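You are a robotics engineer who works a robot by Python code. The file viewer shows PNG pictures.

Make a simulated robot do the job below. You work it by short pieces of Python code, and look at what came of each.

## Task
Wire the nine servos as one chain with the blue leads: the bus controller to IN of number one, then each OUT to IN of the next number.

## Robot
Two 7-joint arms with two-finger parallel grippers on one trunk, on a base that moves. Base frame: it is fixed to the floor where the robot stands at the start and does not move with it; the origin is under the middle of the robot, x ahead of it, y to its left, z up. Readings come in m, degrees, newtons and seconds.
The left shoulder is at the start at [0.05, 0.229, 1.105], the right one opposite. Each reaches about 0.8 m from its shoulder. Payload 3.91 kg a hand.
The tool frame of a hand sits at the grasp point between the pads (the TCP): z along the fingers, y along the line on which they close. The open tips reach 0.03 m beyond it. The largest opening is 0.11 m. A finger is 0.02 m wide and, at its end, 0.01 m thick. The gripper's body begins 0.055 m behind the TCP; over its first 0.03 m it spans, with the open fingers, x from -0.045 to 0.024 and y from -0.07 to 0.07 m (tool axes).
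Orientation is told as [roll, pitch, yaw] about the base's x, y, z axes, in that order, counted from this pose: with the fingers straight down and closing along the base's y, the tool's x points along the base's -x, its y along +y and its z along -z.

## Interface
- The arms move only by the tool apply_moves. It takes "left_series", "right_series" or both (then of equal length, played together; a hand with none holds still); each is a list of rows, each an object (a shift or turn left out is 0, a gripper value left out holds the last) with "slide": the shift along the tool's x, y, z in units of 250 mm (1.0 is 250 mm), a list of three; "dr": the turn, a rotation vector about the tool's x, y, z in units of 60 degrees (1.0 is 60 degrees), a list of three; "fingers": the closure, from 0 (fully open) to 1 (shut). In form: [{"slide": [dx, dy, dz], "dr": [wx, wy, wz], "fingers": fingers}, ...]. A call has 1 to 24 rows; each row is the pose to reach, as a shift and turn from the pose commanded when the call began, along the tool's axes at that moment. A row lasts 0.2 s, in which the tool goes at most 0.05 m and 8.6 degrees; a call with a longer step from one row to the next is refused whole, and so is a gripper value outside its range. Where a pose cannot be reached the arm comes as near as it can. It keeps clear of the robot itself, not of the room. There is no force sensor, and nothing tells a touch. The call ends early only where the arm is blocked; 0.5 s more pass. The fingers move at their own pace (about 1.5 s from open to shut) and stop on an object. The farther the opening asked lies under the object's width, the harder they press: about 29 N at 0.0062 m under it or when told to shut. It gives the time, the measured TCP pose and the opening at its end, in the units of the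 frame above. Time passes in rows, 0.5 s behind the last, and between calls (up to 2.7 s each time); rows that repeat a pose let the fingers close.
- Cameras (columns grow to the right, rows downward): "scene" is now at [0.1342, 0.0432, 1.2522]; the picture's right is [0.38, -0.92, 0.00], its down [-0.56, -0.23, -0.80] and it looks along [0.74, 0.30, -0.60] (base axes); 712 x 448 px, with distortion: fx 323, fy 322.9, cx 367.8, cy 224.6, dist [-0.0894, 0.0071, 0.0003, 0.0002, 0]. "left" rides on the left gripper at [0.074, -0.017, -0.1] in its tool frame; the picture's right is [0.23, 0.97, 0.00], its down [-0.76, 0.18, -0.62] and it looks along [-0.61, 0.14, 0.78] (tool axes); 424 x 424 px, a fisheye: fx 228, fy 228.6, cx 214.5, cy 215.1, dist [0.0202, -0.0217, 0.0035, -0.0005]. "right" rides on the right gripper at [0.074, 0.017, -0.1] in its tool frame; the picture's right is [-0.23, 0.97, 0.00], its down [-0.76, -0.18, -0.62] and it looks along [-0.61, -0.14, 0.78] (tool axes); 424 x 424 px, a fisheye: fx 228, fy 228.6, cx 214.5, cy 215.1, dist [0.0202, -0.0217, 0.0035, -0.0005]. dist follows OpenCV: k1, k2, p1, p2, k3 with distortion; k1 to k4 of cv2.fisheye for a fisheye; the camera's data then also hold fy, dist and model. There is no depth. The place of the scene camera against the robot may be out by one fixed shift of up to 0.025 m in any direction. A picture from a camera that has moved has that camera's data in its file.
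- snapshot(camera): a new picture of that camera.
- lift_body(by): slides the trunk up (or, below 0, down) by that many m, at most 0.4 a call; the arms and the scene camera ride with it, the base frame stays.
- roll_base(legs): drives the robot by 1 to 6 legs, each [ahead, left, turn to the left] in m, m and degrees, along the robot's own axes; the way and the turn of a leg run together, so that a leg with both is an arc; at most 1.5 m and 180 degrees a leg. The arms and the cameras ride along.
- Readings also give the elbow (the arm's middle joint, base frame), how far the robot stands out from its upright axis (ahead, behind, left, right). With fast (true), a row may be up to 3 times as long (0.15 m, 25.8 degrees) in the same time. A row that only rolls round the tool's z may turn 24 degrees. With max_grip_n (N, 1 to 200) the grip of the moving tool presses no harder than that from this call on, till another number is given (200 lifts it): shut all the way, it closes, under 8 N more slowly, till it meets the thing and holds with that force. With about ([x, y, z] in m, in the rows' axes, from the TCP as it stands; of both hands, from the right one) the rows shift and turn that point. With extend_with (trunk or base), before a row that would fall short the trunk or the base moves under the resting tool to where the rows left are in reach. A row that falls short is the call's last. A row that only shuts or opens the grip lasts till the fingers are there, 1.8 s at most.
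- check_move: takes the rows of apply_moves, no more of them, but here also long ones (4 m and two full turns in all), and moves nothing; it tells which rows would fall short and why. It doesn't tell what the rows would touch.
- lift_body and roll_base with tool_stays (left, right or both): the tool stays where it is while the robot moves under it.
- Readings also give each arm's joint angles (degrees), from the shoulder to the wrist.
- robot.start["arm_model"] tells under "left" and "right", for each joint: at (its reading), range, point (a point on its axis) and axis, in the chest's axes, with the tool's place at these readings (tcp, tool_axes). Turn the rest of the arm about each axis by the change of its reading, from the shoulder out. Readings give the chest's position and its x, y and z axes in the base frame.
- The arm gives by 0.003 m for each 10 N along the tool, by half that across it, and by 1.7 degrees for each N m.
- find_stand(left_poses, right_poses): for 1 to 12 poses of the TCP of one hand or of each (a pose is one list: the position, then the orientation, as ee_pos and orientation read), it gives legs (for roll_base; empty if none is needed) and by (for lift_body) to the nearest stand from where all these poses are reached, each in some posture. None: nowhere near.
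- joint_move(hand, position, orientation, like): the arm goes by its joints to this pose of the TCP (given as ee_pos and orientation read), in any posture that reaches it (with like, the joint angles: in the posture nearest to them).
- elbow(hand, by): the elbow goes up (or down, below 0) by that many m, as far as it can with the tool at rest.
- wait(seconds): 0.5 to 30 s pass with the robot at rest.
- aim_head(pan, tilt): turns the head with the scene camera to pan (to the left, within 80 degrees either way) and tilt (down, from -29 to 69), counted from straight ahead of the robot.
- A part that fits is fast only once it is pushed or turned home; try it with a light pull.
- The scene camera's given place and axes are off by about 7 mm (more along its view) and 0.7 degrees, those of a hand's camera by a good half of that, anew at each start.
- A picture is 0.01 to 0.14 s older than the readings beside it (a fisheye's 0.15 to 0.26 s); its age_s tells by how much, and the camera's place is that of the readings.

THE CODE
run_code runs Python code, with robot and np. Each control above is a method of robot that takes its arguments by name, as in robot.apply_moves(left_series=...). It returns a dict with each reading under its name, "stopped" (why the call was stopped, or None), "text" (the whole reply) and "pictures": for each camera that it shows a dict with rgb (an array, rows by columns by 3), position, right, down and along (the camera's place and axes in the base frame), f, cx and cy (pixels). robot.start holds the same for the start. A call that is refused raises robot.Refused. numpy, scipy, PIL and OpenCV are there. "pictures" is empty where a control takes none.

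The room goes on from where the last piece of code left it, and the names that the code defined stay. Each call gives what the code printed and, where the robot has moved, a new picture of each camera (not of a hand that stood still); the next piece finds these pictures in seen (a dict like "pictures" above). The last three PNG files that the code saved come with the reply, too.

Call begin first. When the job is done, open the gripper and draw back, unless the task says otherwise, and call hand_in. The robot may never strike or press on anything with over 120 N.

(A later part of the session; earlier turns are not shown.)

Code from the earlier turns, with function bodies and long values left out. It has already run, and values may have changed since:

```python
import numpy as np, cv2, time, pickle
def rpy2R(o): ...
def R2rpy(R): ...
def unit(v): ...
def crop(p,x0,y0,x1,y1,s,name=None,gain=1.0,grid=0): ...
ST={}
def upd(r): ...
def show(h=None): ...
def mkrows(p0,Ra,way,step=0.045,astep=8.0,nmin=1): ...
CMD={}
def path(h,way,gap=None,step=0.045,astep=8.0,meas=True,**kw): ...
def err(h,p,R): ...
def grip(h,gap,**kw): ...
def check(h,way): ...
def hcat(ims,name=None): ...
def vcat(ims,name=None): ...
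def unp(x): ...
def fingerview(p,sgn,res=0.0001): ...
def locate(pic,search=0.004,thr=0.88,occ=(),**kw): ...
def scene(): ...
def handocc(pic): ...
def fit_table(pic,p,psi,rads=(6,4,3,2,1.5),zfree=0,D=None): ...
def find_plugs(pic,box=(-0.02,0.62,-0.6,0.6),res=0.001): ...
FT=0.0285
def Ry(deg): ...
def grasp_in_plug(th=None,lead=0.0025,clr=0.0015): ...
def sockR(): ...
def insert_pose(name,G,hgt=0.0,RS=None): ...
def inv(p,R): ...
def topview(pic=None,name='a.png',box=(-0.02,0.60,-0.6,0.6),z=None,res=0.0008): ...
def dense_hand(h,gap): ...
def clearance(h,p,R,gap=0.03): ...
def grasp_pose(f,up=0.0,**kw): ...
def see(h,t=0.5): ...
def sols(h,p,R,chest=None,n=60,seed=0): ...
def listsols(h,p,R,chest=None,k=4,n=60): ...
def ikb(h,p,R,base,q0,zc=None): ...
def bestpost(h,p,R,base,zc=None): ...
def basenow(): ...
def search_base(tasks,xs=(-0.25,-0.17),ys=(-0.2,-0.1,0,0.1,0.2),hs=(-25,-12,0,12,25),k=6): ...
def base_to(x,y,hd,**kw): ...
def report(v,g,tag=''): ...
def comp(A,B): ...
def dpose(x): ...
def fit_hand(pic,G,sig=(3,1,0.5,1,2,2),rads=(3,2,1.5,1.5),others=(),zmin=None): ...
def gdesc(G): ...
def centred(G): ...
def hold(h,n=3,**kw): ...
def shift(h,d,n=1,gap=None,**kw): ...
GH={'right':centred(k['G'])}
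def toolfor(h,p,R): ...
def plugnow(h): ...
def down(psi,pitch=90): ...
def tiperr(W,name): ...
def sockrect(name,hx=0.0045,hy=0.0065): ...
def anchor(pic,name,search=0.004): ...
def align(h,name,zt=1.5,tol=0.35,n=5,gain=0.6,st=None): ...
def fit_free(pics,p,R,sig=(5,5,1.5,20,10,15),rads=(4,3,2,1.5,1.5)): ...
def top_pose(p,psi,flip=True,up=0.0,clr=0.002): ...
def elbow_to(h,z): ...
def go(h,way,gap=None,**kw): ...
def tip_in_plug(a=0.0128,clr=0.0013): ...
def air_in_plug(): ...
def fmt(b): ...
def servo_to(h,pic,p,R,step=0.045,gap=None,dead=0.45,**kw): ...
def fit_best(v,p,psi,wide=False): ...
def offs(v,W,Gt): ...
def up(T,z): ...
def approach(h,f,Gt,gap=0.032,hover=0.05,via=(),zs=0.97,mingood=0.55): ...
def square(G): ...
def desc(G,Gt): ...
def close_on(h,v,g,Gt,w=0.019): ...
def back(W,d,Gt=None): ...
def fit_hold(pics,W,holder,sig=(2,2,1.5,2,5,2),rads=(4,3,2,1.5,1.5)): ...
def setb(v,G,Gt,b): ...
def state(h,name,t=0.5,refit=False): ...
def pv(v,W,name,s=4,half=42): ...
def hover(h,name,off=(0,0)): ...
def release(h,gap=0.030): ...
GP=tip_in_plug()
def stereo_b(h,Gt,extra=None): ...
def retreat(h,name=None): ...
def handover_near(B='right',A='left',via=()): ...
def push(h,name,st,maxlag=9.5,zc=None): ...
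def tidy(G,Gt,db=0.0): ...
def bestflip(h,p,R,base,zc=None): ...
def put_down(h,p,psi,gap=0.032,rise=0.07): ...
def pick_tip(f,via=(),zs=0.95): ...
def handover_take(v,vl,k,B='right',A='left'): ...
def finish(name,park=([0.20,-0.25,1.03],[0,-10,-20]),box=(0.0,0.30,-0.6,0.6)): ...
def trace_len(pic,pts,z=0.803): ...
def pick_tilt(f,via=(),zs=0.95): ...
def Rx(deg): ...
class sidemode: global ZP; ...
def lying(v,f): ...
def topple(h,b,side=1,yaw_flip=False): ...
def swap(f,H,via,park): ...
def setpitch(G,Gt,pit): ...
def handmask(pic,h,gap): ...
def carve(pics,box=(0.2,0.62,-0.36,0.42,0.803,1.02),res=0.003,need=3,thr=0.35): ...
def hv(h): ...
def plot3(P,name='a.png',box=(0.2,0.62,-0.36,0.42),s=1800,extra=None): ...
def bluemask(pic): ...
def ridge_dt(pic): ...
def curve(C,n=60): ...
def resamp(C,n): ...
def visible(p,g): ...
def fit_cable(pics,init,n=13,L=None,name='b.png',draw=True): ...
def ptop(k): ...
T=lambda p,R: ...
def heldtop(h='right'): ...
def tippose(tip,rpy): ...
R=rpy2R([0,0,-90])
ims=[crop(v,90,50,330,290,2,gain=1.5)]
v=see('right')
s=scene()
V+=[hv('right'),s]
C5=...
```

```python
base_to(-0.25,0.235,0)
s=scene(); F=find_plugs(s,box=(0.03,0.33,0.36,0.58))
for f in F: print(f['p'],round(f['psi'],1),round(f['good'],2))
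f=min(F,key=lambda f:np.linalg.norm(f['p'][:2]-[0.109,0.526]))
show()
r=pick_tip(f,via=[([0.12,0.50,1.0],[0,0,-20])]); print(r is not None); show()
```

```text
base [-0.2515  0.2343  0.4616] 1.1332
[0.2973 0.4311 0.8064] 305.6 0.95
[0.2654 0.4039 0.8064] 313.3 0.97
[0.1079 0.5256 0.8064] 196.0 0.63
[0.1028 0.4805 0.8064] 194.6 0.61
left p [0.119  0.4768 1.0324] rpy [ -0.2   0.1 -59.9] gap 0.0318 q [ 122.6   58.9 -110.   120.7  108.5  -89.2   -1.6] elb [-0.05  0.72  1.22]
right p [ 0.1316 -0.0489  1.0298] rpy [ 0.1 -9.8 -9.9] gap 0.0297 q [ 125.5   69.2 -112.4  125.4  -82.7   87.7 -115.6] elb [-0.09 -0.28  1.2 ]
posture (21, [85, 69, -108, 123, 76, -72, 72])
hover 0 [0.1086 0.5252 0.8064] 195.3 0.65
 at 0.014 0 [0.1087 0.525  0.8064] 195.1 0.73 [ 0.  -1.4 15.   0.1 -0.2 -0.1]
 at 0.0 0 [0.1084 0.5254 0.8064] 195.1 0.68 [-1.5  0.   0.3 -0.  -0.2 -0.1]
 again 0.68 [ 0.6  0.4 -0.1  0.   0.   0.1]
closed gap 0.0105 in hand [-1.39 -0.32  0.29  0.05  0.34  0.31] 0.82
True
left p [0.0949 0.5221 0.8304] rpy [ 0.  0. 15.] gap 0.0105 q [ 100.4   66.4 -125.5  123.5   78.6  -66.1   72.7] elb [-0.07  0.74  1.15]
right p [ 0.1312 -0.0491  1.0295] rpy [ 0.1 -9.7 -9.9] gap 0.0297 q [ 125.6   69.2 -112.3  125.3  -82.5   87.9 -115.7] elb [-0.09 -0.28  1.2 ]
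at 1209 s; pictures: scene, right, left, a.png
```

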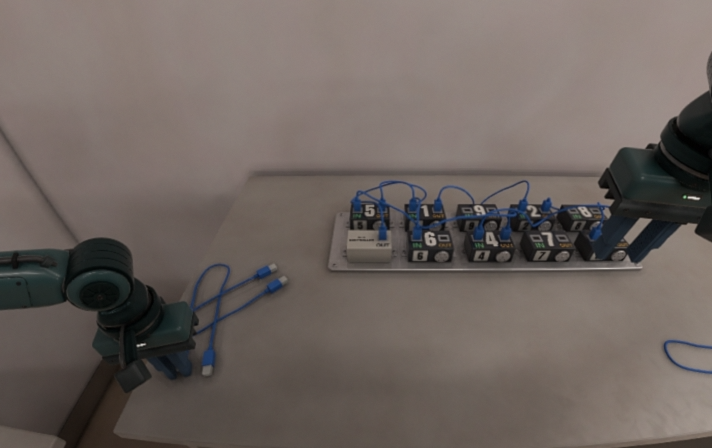

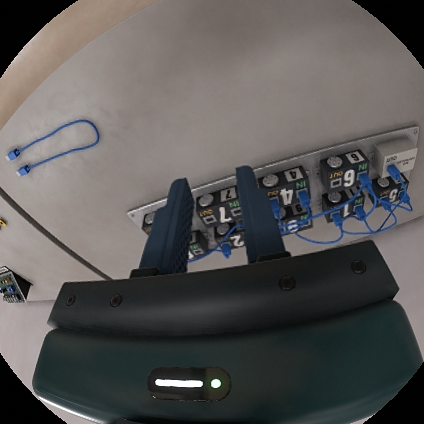

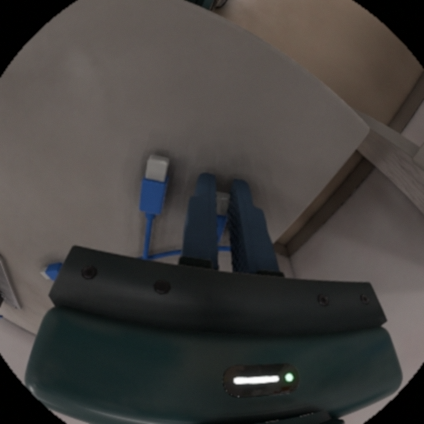

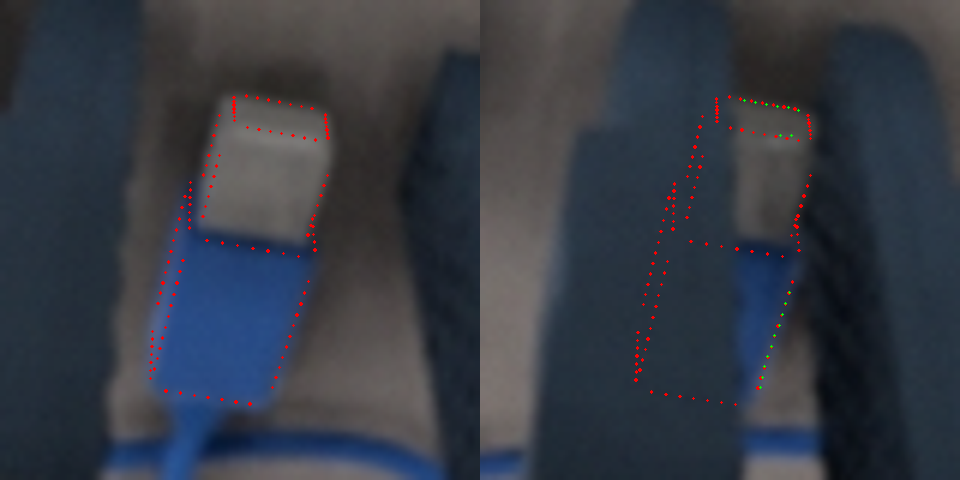

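```python
TL=lambda p,R:toolfor('left',p,R)
ims=[]
for w in ([TL([0.12,0.525,0.87],down(195)),TL([0.16,0.52,0.96],down(195))],[TL([0.21,0.50,1.05],down(195))],[TL([0.24,0.48,1.11],down(195))]):
    ok=go('left',w,step=0.02); s=scene(); ims.append(crop(s,60,120,330,400,1.9,gain=1.5))
    if not ok: break
hcat(ims,'a.png'); show()
```

```text
off at 0 [0.0048 0.0013 0.0013] [ 0.7106 -2.4504  0.94  ] []
left p [0.0924 0.5173 0.8546] rpy [  4.8 -87.1   9.3] gap 0.0105 q [  47.2   61.8 -117.5  130.4  -55.5 -102.2  118.2] elb [-0.1   0.73  1.02]
right p [ 0.1312 -0.0498  1.029 ] rpy [ 0.1 -9.8 -9.9] gap 0.0297 q [ 125.4   69.3 -112.5  125.4  -82.8   87.6 -115.6] elb [-0.09 -0.28  1.2 ]
at 1212 s; pictures: scene, left, a.png
```

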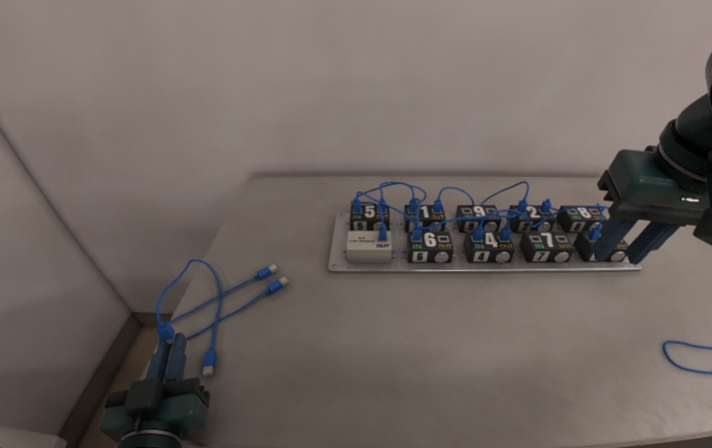

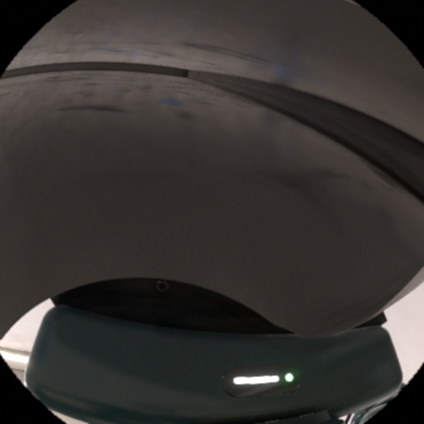

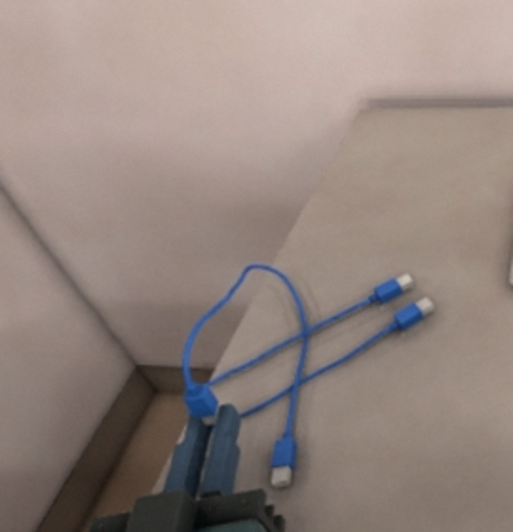

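```python
z=ST['left']['R'][:,2].copy(); z[2]=0; z=unit(z)
r=shift('left',-z*0.03,3); print(r.get('stopped')); show()
r=shift('left',[0,0,0.09],4); print(r.get('stopped')); show()
s=scene(); crop(s,60,120,330,448,2.2,'a.png',gain=1.5)
```

```text
None
left p [0.0698 0.5105 0.8529] rpy [ 60.7 -89.3 -45.6] gap 0.0105 q [  38.4   60.7 -113.1  130.6  -62.6 -106.2  115. ] elb [-0.11  0.73  1.  ]
right p [ 0.1327 -0.0489  1.0295] rpy [ 0.1 -9.8 -9.9] gap 0.0297 q [ 125.6   69.2 -112.3  125.3  -82.5   87.9 -115.7] elb [-0.09 -0.28  1.2 ]
None
left p [0.0705 0.5126 0.9241] rpy [ 70.3 -89.5 -55.3] gap 0.0105 q [  39.1   68.3 -106.6  143.9  -61.3 -103.4  106.3] elb [-0.13  0.75  1.03]
right p [ 0.1326 -0.0489  1.0293] rpy [ 0.1 -9.7 -9.9] gap 0.0297 q [ 125.5   69.2 -112.4  125.4  -82.6   87.8 -115.6] elb [-0.09 -0.28  1.2 ]
at 1214 s; pictures: scene, left, a.png
```

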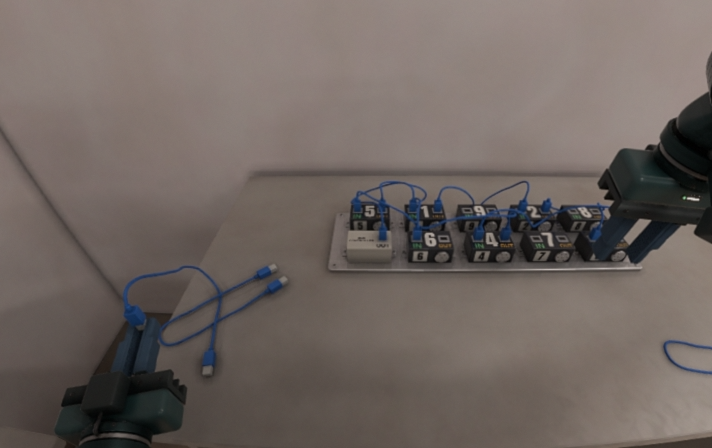

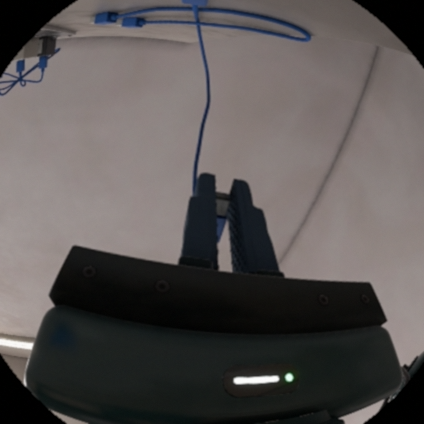

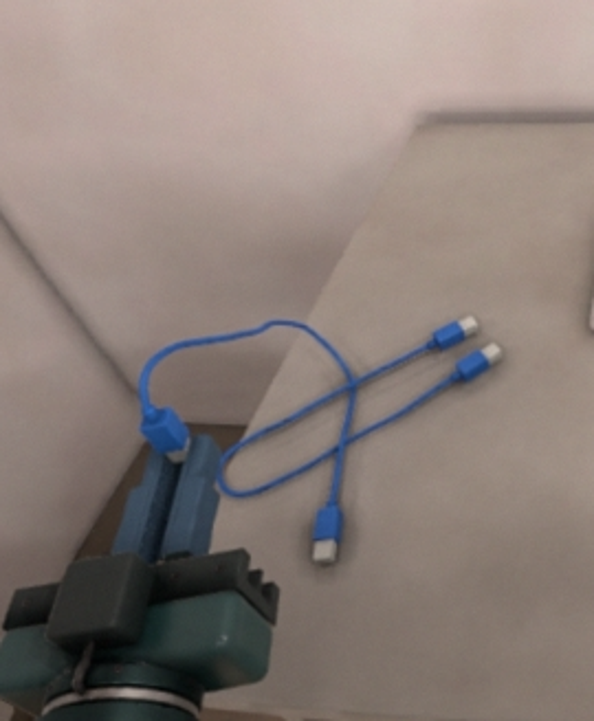

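```python
src=r'''
def path_clear(h,way,gap=None):
    rows=mkrows(ST[h]['p'],ST[h]['R'],way,0.02,5.0); g=gap if gap is not None else ST[h]['gap']
    return np.min([clearance(h,p,R,g) for p,R in rows],axis=0)
def go(h,way,gap=None,**kw):
    """checked path from the measured pose; refuses paths that bring the hand near the table or the servos"""
    way=[(np.asarray(p,float),rpy2R(R) if np.ndim(R)==1 else R) for p,R in way]
    c=path_clear(h,way,gap)
    if c[0]<-0.001 or c[1]<0.015 or c[2]<0.015: print('TOO LOW',c); return False
    for i,w in enumerate(way):
        t=check(h,[w])
        if 'every row' not in t: print('NOT REACHED',i,t); return False
        r=path(h,[w],gap,**kw)
        e,a=err(h,*w)
        if r.get('stopped') or np.linalg.norm(e)>0.008 or np.linalg.norm(a)>2.5: print('  off at',i,e,a,[l for l in r['text'].split('\n') if 'reach' in l or 'block' in l]); return False
    return True
'''
open('lib26.py','w').write(src); exec(src)
way=[TL([0.14,0.52,0.965],down(195,70)),TL([0.17,0.515,0.98],down(195,35)),TL([0.19,0.51,1.0],down(195,0))]
print(path_clear('left',way),check('left',way),[np.round(R2rpy(w[1])) for w in way])
ok=go('left',way,step=0.02,astep=5); print(ok); show()
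s=scene(); crop(s,20,60,330,448,2.0,'a.png',gain=1.5)
```

```text
[0.1187 0.1104 0.0183] left hand would fall short: row 1, 2, 3 (row 1: joint 4 at its end (1 is at the shoulder); short by 0.056 m and 19.0 degrees; another posture of the arm reaches the last pose; with extend_with the robot looks for a place from which the rows are in reach) [array([  1., -70.,  14.]), array([  0., -35.,  15.]), array([ 0.,  0., 15.])]
NOT REACHED 0 left hand would fall short: row 1 (row 1: joint 4 at its end (1 is at the shoulder); short by 0.056 m and 19.0 degrees; the last pose is in reach with the trunk moved by 0.1 m; with extend_with the robot looks for a place from which the rows are in reach)
False
left p [0.0705 0.5126 0.9241] rpy [ 70.3 -89.5 -55.3] gap 0.0105 q [  39.1   68.3 -106.6  143.9  -61.3 -103.4  106.3] elb [-0.13  0.75  1.03]
right p [ 0.1326 -0.0489  1.0293] rpy [ 0.1 -9.7 -9.9] gap 0.0297 q [ 125.5   69.2 -112.4  125.4  -82.6   87.8 -115.6] elb [-0.09 -0.28  1.2 ]
at 1214 s; pictures: scene, a.png
```

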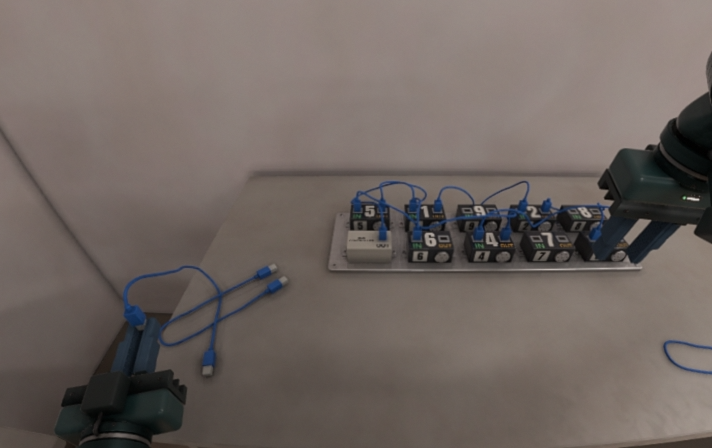

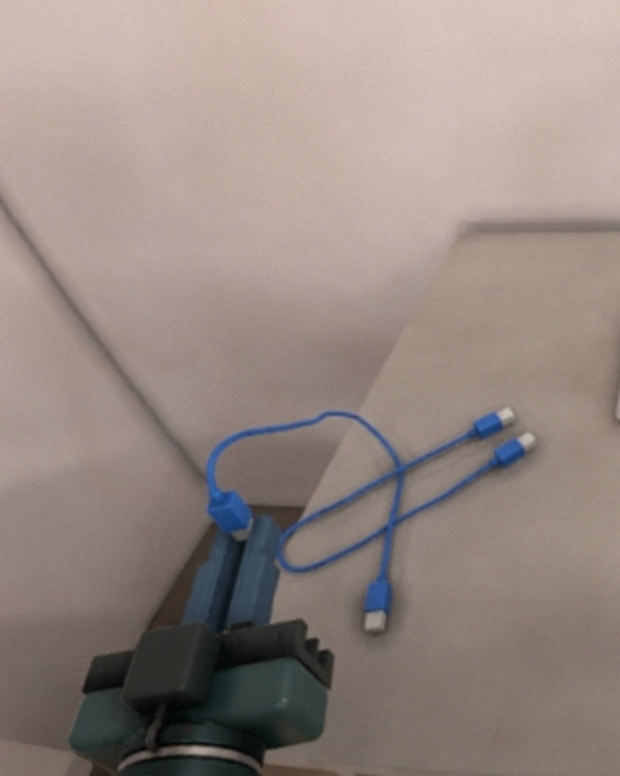

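```python
upd(robot.lift_body(by=0.06)); CMD.clear()
way=[TL([0.20,0.51,1.0],down(195,85)),TL([0.23,0.51,1.0],down(195,55)),TL([0.23,0.51,1.01],down(195,25)),TL([0.23,0.505,1.02],down(195,0))]
t=check('left',way); print(path_clear('left',way),t)
if 'every' in t: ok=go('left',way,step=0.02,astep=5); print(ok)
show(); s=scene(); crop(s,20,60,330,448,2.0,'a.png',gain=1.5)
```

```text
[0.1723 0.1594 0.0637] every row is in reach
True
left p [0.2184 0.5009 1.0426] rpy [ 0.4  0.2 14.9] gap 0.0105 q [  80.7   51.2  -70.    99.    86.3 -103.9   60.9] elb [0.   0.7  1.16]
right p [ 0.1317 -0.0481  1.0888] rpy [ 0.1 -9.7 -9.9] gap 0.0297 q [ 126.2   69.1 -113.   125.3  -82.4   87.7 -115.7] elb [-0.09 -0.28  1.26]
at 1222 s; pictures: scene, right, left, a.png
```

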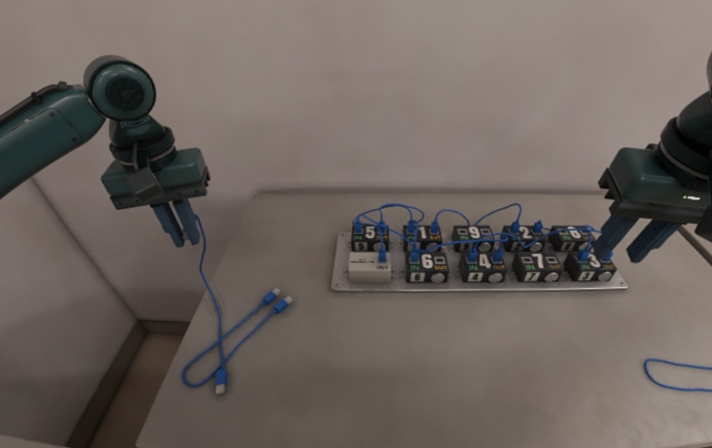

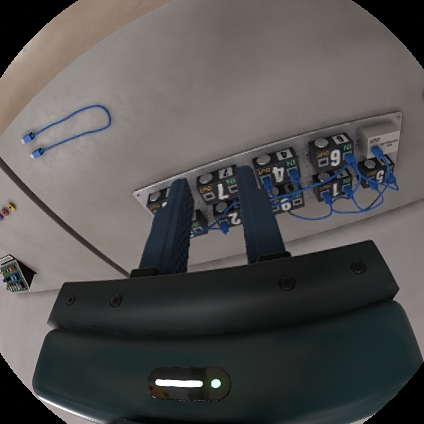

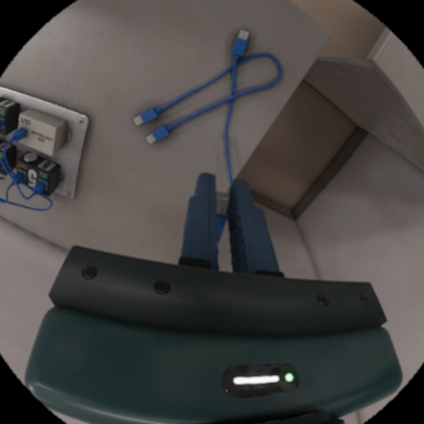

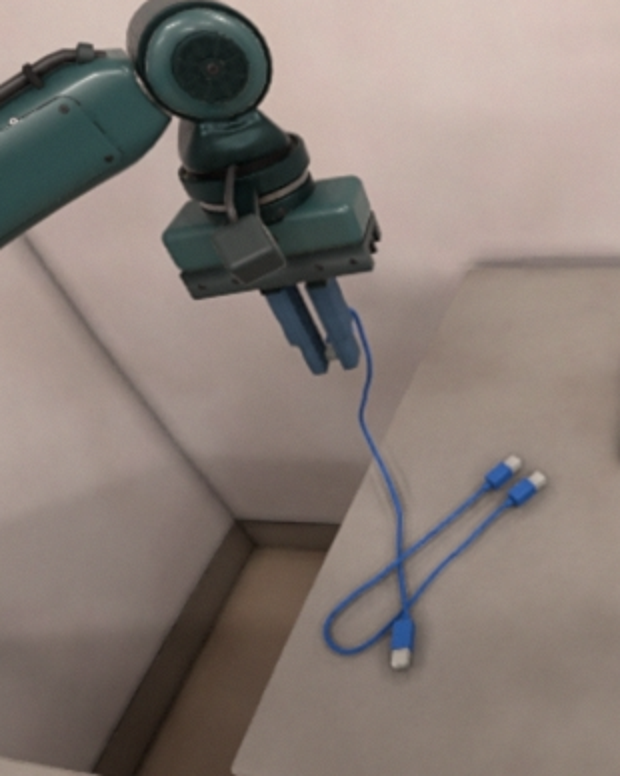

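```python
ims=[]
ok=go('left',[TL([0.17,0.48,1.07],down(190,0))],step=0.02); s=scene(); ims.append(crop(s,120,200,330,448,2.2,gain=1.5))
for i in range(2):
    upd(robot.lift_body(by=0.055)); CMD.clear(); s=scene(); ims.append(crop(s,120,200,330,448,2.2,gain=1.5))
hcat(ims,'a.png'); show(); print(ST['chest'][2])
```

```text
left p [0.1558 0.478  1.1843] rpy [-0.2  0.5  9.9] gap 0.0105 q [  91.2   55.6  -73.7  112.2   97.9 -105.8   67.3] elb [-0.01  0.71  1.29]
right p [ 0.1313 -0.0494  1.1797] rpy [ 0.1 -9.7 -9.9] gap 0.0297 q [ 125.4   69.2 -111.8  125.2  -82.4   88.2 -115.7] elb [-0.09 -0.28  1.35]
1.2795
at 1226 s; pictures: scene, right, left, a.png
```

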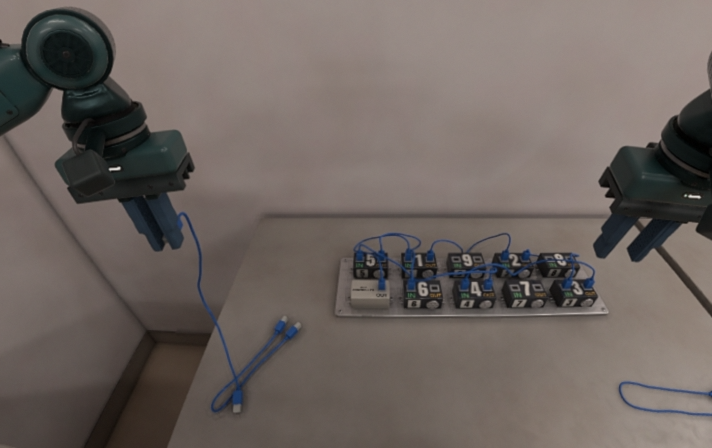

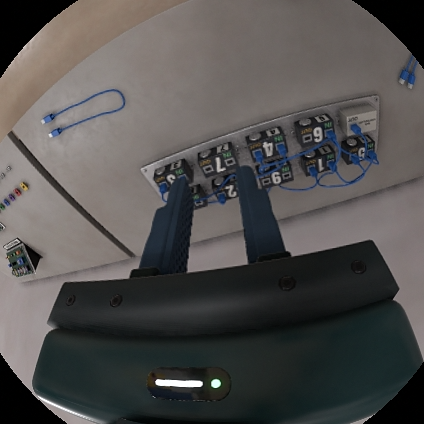

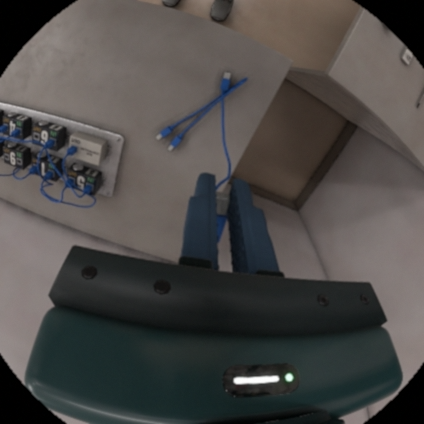

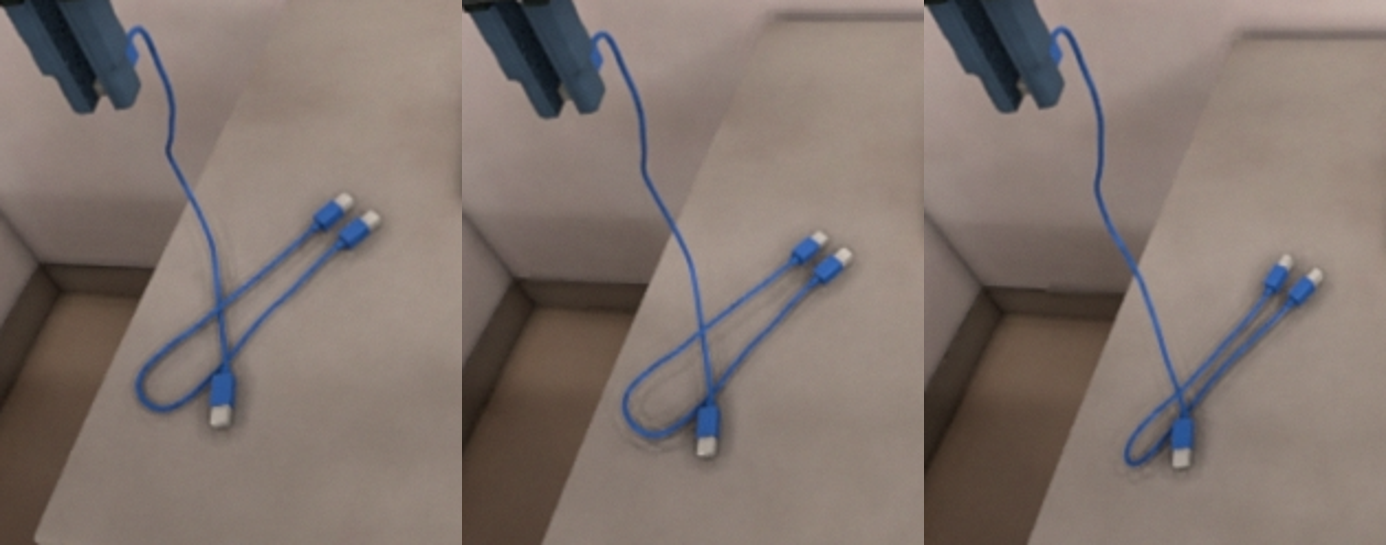

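```python
ims=[]
for i in range(3):
    upd(robot.lift_body(by=0.04)); CMD.clear(); s=scene(); ims.append(crop(s,170,280,330,448,3.2,gain=1.5))
hcat(ims,'a.png'); show(); print(ST['chest'][2])
```

```text
left p [0.1549 0.4783 1.1836] rpy [-0.2  0.5  9.9] gap 0.0105 q [  91.3   55.6  -73.7  112.2   98.  -105.8   67.3] elb [-0.01  0.71  1.29]
right p [ 0.1313 -0.0493  1.1799] rpy [ 0.1 -9.7 -9.9] gap 0.0297 q [ 125.4   69.2 -111.8  125.2  -82.4   88.2 -115.7] elb [-0.09 -0.28  1.35]
1.2796
at 1228 s; pictures: scene, a.png
```

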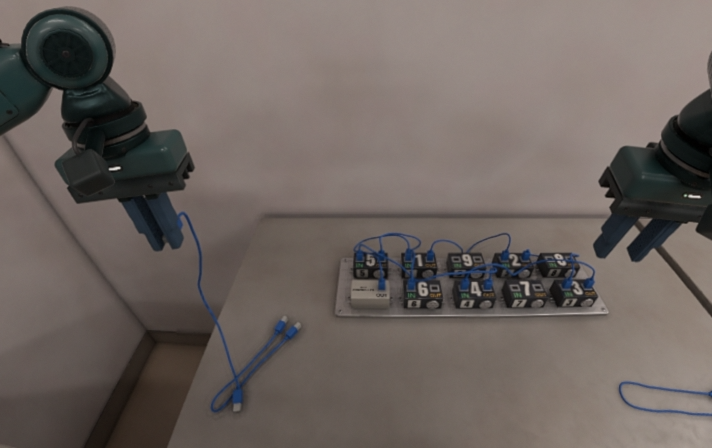

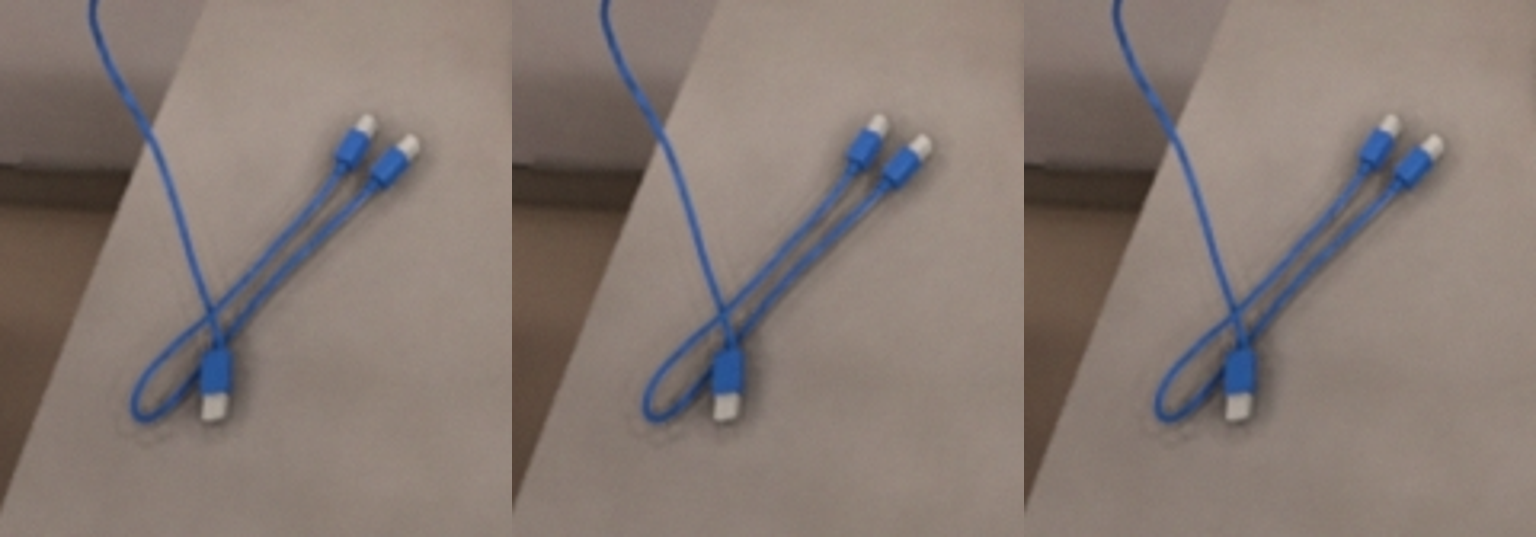

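```python
ims=[]
for z,rp in ((1.225,[-5,-5,10]),(1.265,[-10,-10,10]),(1.305,[-15,-15,10])):
    ok=go('left',[([0.16,0.475,z],rp)],step=0.012); s=scene(); ims.append(crop(s,170,280,330,448,3.2,gain=1.5))
    if not ok: break
hcat(ims,'a.png'); show(); print(ST['chest'][2])
```

```text
left p [0.1591 0.4744 1.3024] rpy [-14.5 -15.2   9.9] gap 0.0105 q [ 100.1   59.8  -62.4  113.   102.5 -101.4   64.5] elb [-0.04  0.72  1.32]
right p [ 0.1313 -0.0494  1.18  ] rpy [ 0.1 -9.7 -9.9] gap 0.0297 q [ 125.3   69.2 -111.9  125.2  -82.5   88.1 -115.7] elb [-0.09 -0.27  1.35]
1.2818
at 1233 s; pictures: scene, left, a.png
```

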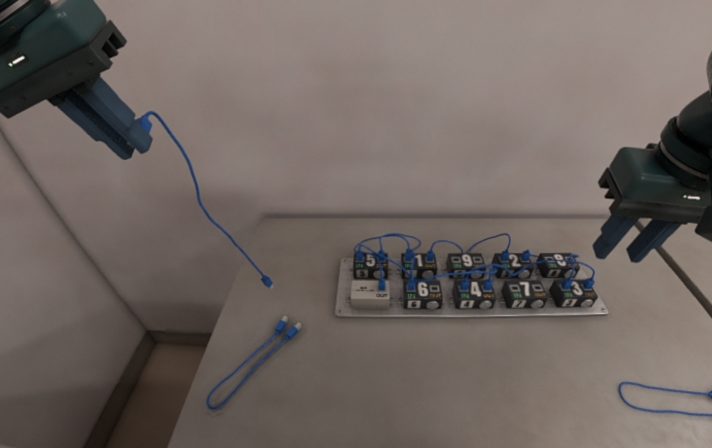

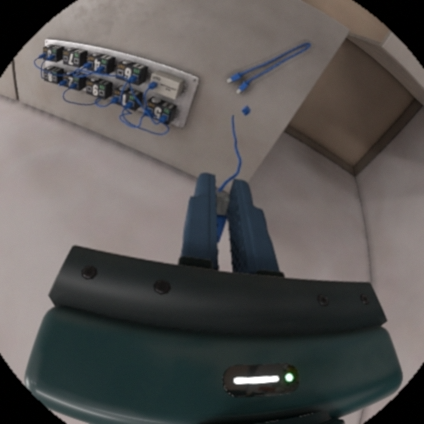

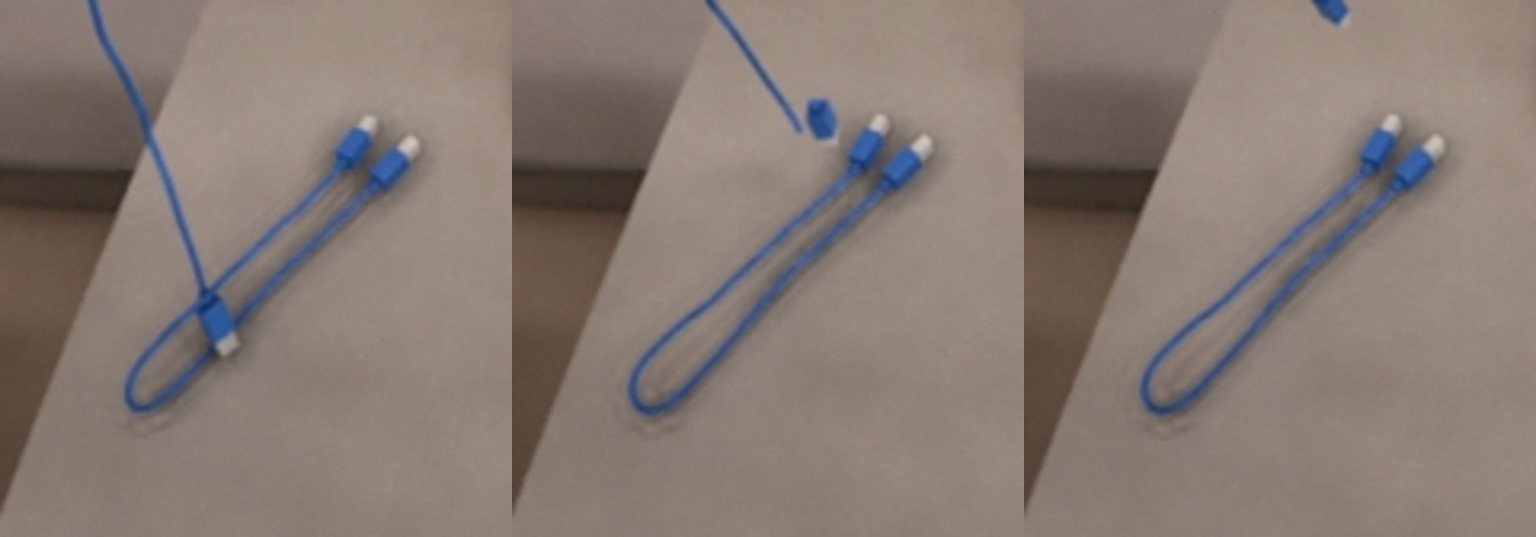

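```python
upd(robot.wait(seconds=4)); s=scene(); v=see('left')
hcat([crop(s,100,80,330,330,3,gain=1.5),crop(v,160,40,320,240,3.7,gain=1.6)],'a.png')
```

```text
at 1240 s; pictures: scene, a.png
```

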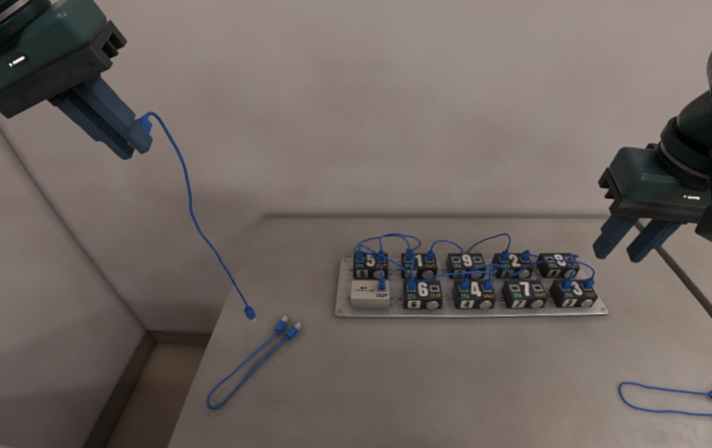

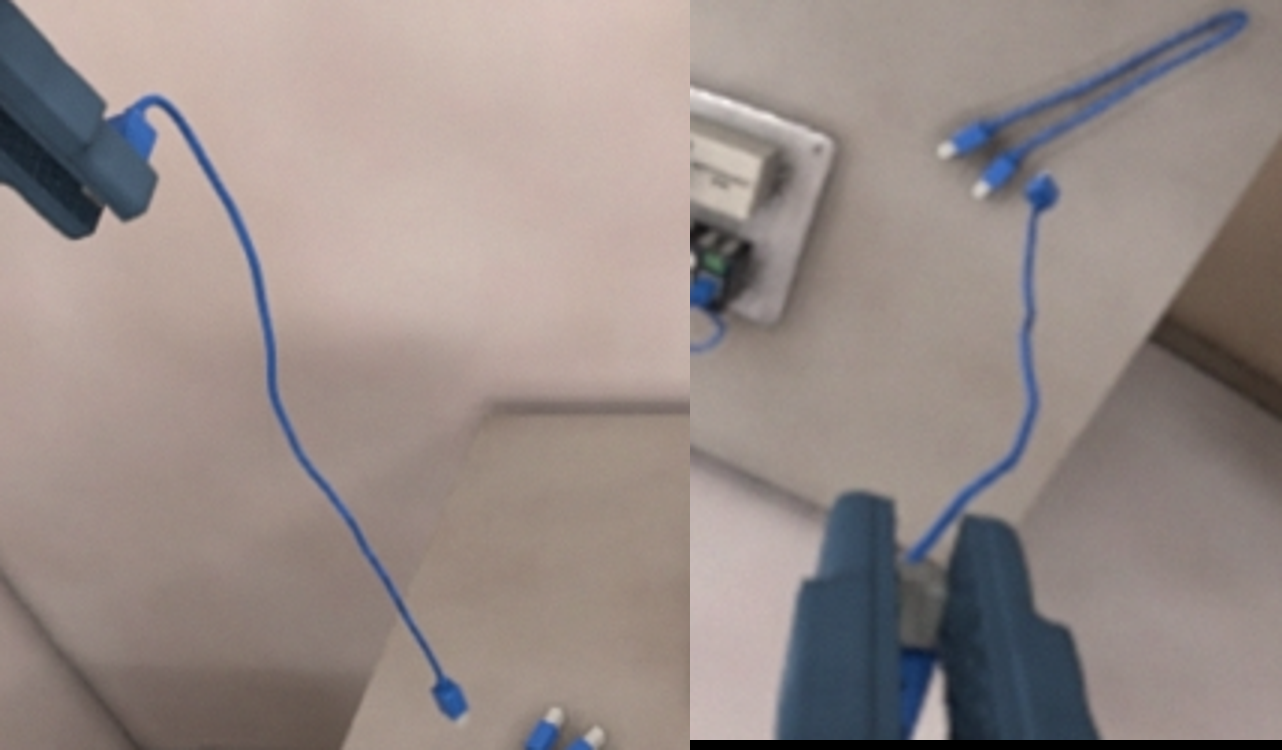

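```python
way=[([0.15,0.42,1.29],[-10,-10,-20]),([0.13,0.36,1.27],[0,-15,-58])]; print(check('left',way))
ok=go('left',way,step=0.012,astep=4); upd(robot.wait(seconds=3)); s=scene(); ims=[crop(s,100,60,450,448,1.5,gain=1.5)]
if ok:
    way=[([0.135,0.32,1.21],[0,-12,-58]),([0.15,0.24,1.11],[0,-10,-58]),([0.17,0.19,1.02],[0,-15,-58])]; print(check('left',way))
    ok=go('left',way,step=0.015); s=scene(); ims.append(crop(s,100,60,450,448,1.5,gain=1.5))
hcat(ims,'a.png'); show()
```

```text
every row is in reach
every row is in reach
left p [0.1706 0.1887 1.0214] rpy [  0.1 -14.9 -58. ] gap 0.0105 q [ 74.2  14.8 -86.8  98.9  68.3 -77.9  25.7] elb [0.09 0.53 1.2 ]
right p [ 0.1314 -0.0493  1.18  ] rpy [ 0.1 -9.7 -9.9] gap 0.0297 q [ 125.    69.3 -112.2  125.4  -83.    87.7 -115.6] elb [-0.09 -0.28  1.35]
at 1255 s; pictures: scene, left, a.png
```

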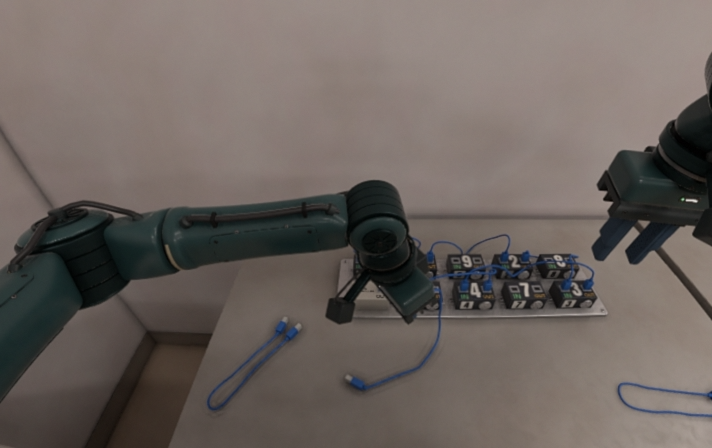

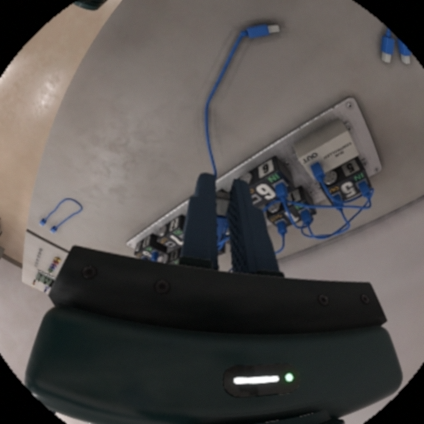

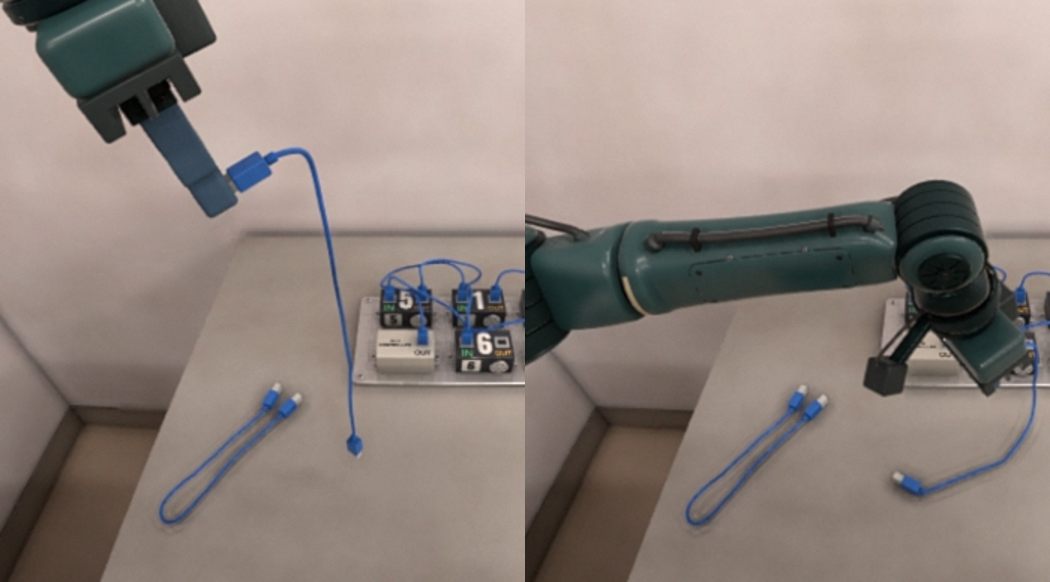

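```python
upd(robot.lift_body(by=-0.15,tool_stays='left')); CMD.clear()
base_to(-0.22,0.13,0,tool_stays='left'); show()
v=see('left'); k=fit_hand(v,GH['left'],sig=(1.5,.5,0.6,.7,2,1)); print(desc(GH['left'],GP),desc(k['G'],GP),k['good'])
ok=go('left',[TL([0.19,0.12,0.90],down(122,25))],step=0.03)
ok=ok and go('right',[([0.19,-0.13,1.03],[0,-10,-10])])
if ok:
    r=handover_near()
    if r:
        I=handover_take(*r)
        if I is not None:
            I.save('a.png'); go('left',[([0.13,0.36,1.03],[0,0,-60])])
show()
```

```text
base [-0.2175  0.1323  0.5617] 1.1334
left p [0.173  0.1939 1.021 ] rpy [  0.  -14.8 -58. ] gap 0.0105 q [ 85.7  33.3 -71.3 118.   87.9 -92.7  25.3] elb [0.1  0.52 1.12]
right p [ 0.1663 -0.1509  1.031 ] rpy [ 0.1 -9.7 -9.8] gap 0.0297 q [ 125.6   69.2 -112.6  125.3  -82.6   87.7 -115.7] elb [-0.06 -0.38  1.2 ]
[-1.39 -0.32  0.29  0.05  0.34  0.31] [-2.69 -1.14  0.74  0.16  0.33  0.89] 0.5714285714285714
 hand-over [ 0.98  0.9  -0.17  0.43  0.64  0.9 ] 0.87 [-21.8   0.9  43.2  -0.8  -0.9  -0.8]
 hand-over [ 0.97  0.99 -0.01  0.89  0.65  1.13] 0.88 [-10.2  -0.2  17.7  -0.4  -0.1  -0.4]
 hand-over [ 1.31  1.36 -0.26  2.    0.34  1.41] 0.77 [ 0.   0.2  1.6 -0.9  0.4 -0.4]
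 hand-over [ 1.48  1.44 -0.46  2.41  0.39  1.31] 0.73 [ 0.4  0.   0.3 -1.3  0.3 -0.3]
prior [-0.34  0.   -0.05  0.   -0.35  0.  ]
mono [-0.2   0.13  0.09 -0.1  -0.26 -0.02] 0.44
with left [-1.29  0.6   1.49 -0.06 -0.46 -0.2 ] 0.5
set [-1.13  0.49  1.29 -0.   -0.39  0.01] 0.5142857142857142
left p [0.1302 0.3553 1.0316] rpy [ -0.1   0.1 -60.3] gap 0.0316 q [  87.    58.5  -68.9  126.6  100.  -105.7    8.4] elb [0.01 0.62 1.14]
right p [0.2034 0.0985 0.922 ] rpy [ -1.9  39.1 -58.4] gap 0.0139 q [  95.3   31.  -110.1   91.8  -44.9   60.6  -79.3] elb [ 0.11 -0.24  1.16]
at 1279 s; pictures: scene, right, left, a.png
```

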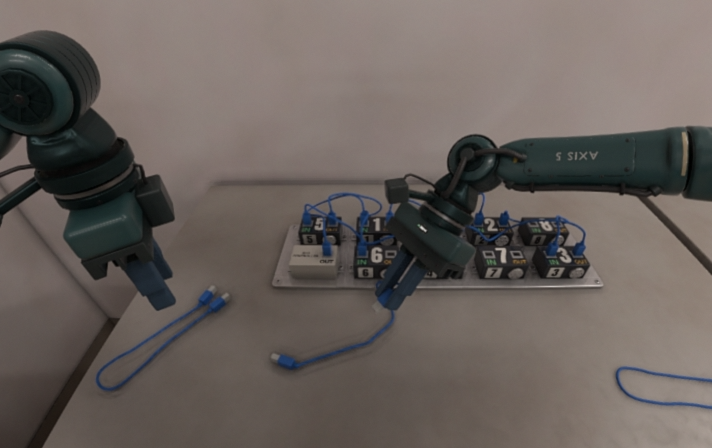

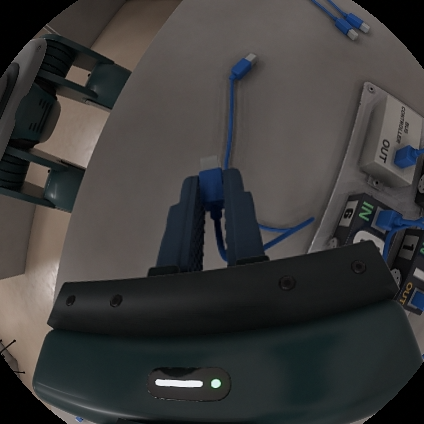

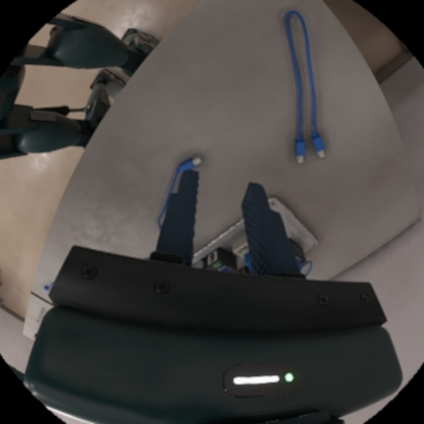

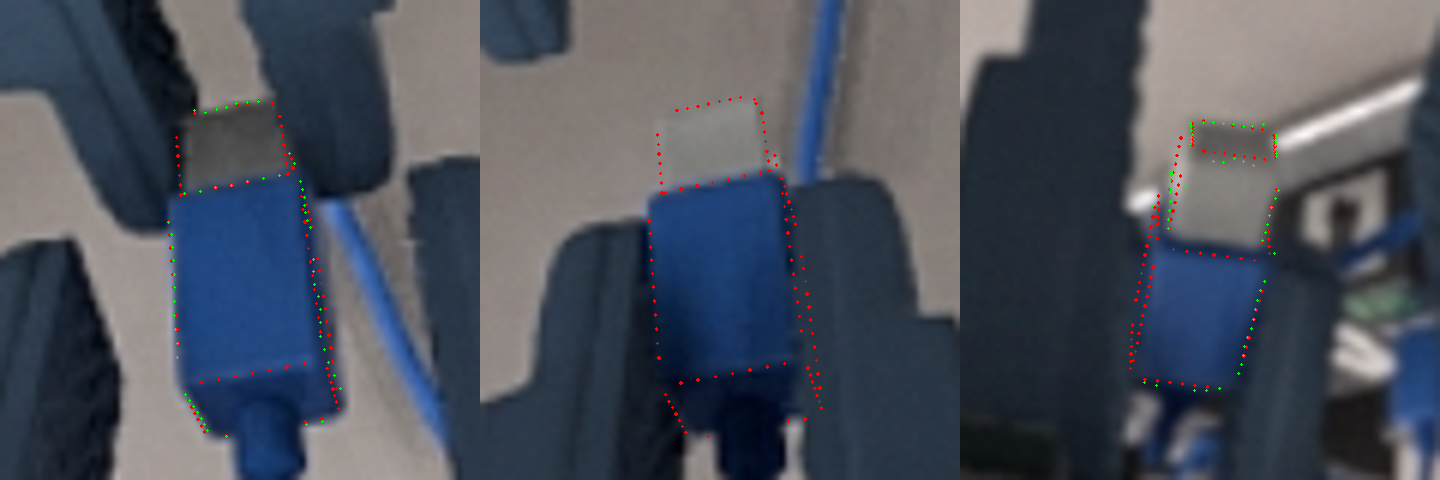

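```python
ok=go('right',[T([0.20,0.09,0.93],down(140,65)),T([0.23,0.06,0.93],down(179,90)),T([0.27,0.075,0.90],down(179,90))],step=0.025)
v=hv('right'); s=scene(); hcat([crop(v,0,0,424,290,1.8,gain=1.4),crop(s,230,170,560,400,2.6,gain=1.4)],'a.png'); show()
```

```text
left p [0.1286 0.3567 1.0312] rpy [  0.2   0.1 -60.3] gap 0.0316 q [  87.    58.4  -68.9  126.5   99.9 -105.9    8.4] elb [0.01 0.62 1.14]
right p [0.2606 0.0724 0.9323] rpy [  0.1 -25.4  -0.9] gap 0.0139 q [ 117.4   16.7 -128.1  108.9 -101.7   54.6  -83.3] elb [ 0.11 -0.17  1.27]
at 1284 s; pictures: scene, right, a.png
```

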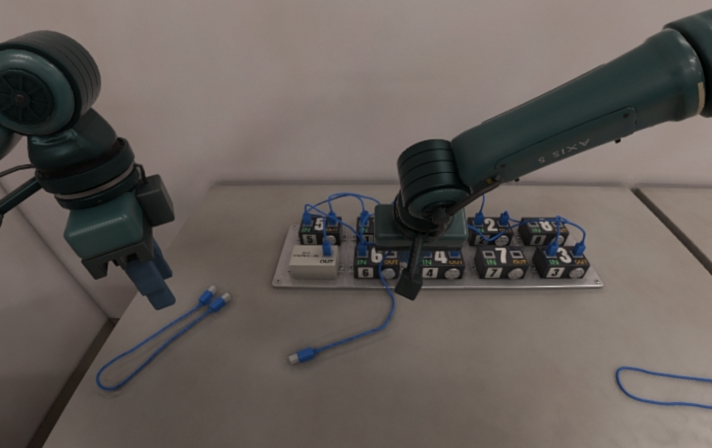

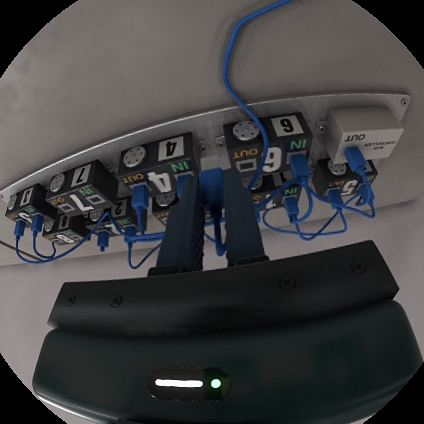

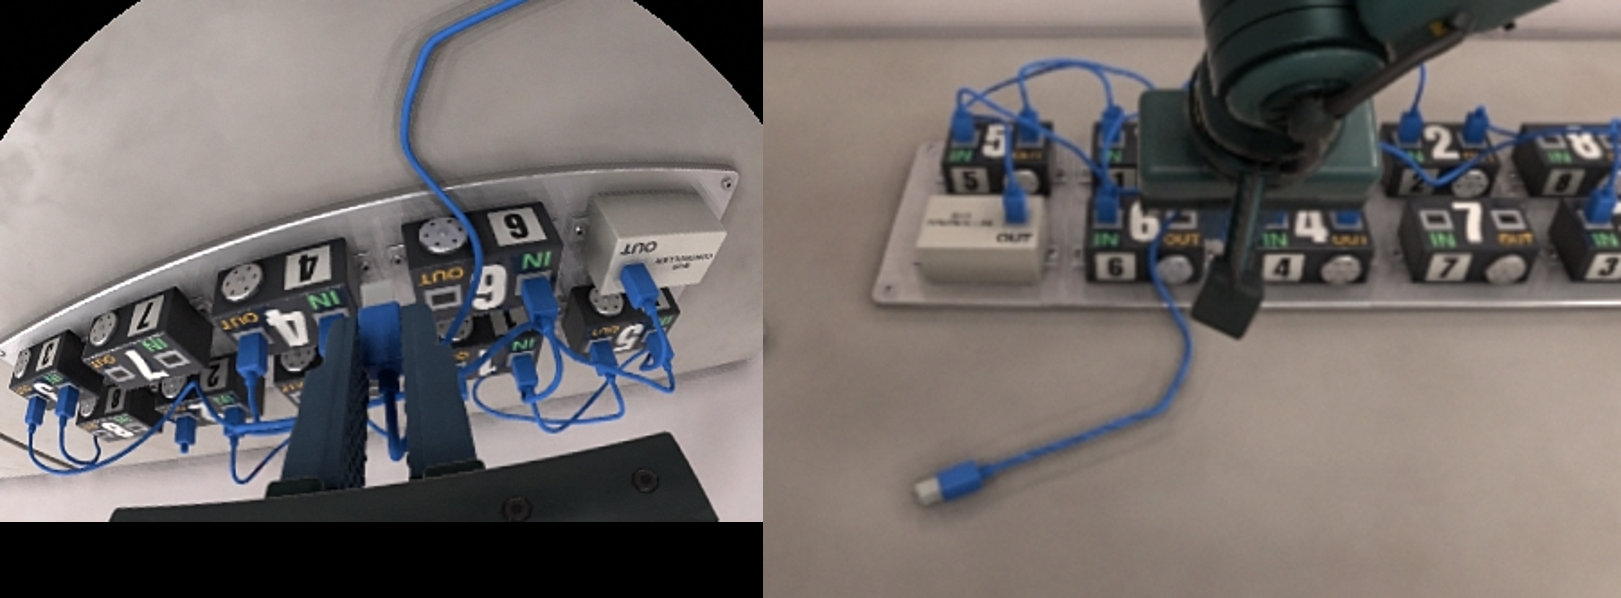

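```python
ok=go('right',[T([0.25,-0.04,0.90],down(179,90)),T([0.27,0.0,0.90],down(179,90)),T([0.275,0.10,0.895],down(179,90))],step=0.02)
v=hv('right'); s=scene(); hcat([crop(v,0,0,424,290,1.8,gain=1.4),crop(s,230,170,560,400,2.6,gain=1.4)],'a.png'); show()
```

```text
left p [0.1286 0.3567 1.0311] rpy [  0.2   0.1 -60.3] gap 0.0316 q [  87.    58.4  -69.   126.5   99.9 -105.8    8.4] elb [0.01 0.62 1.14]
right p [0.268  0.0999 0.9289] rpy [  0.1 -25.4  -0.9] gap 0.0139 q [ 108.5   16.6 -118.1  104.4 -105.2   63.6  -85.5] elb [ 0.12 -0.17  1.23]
at 1289 s; pictures: scene, right, a.png
```

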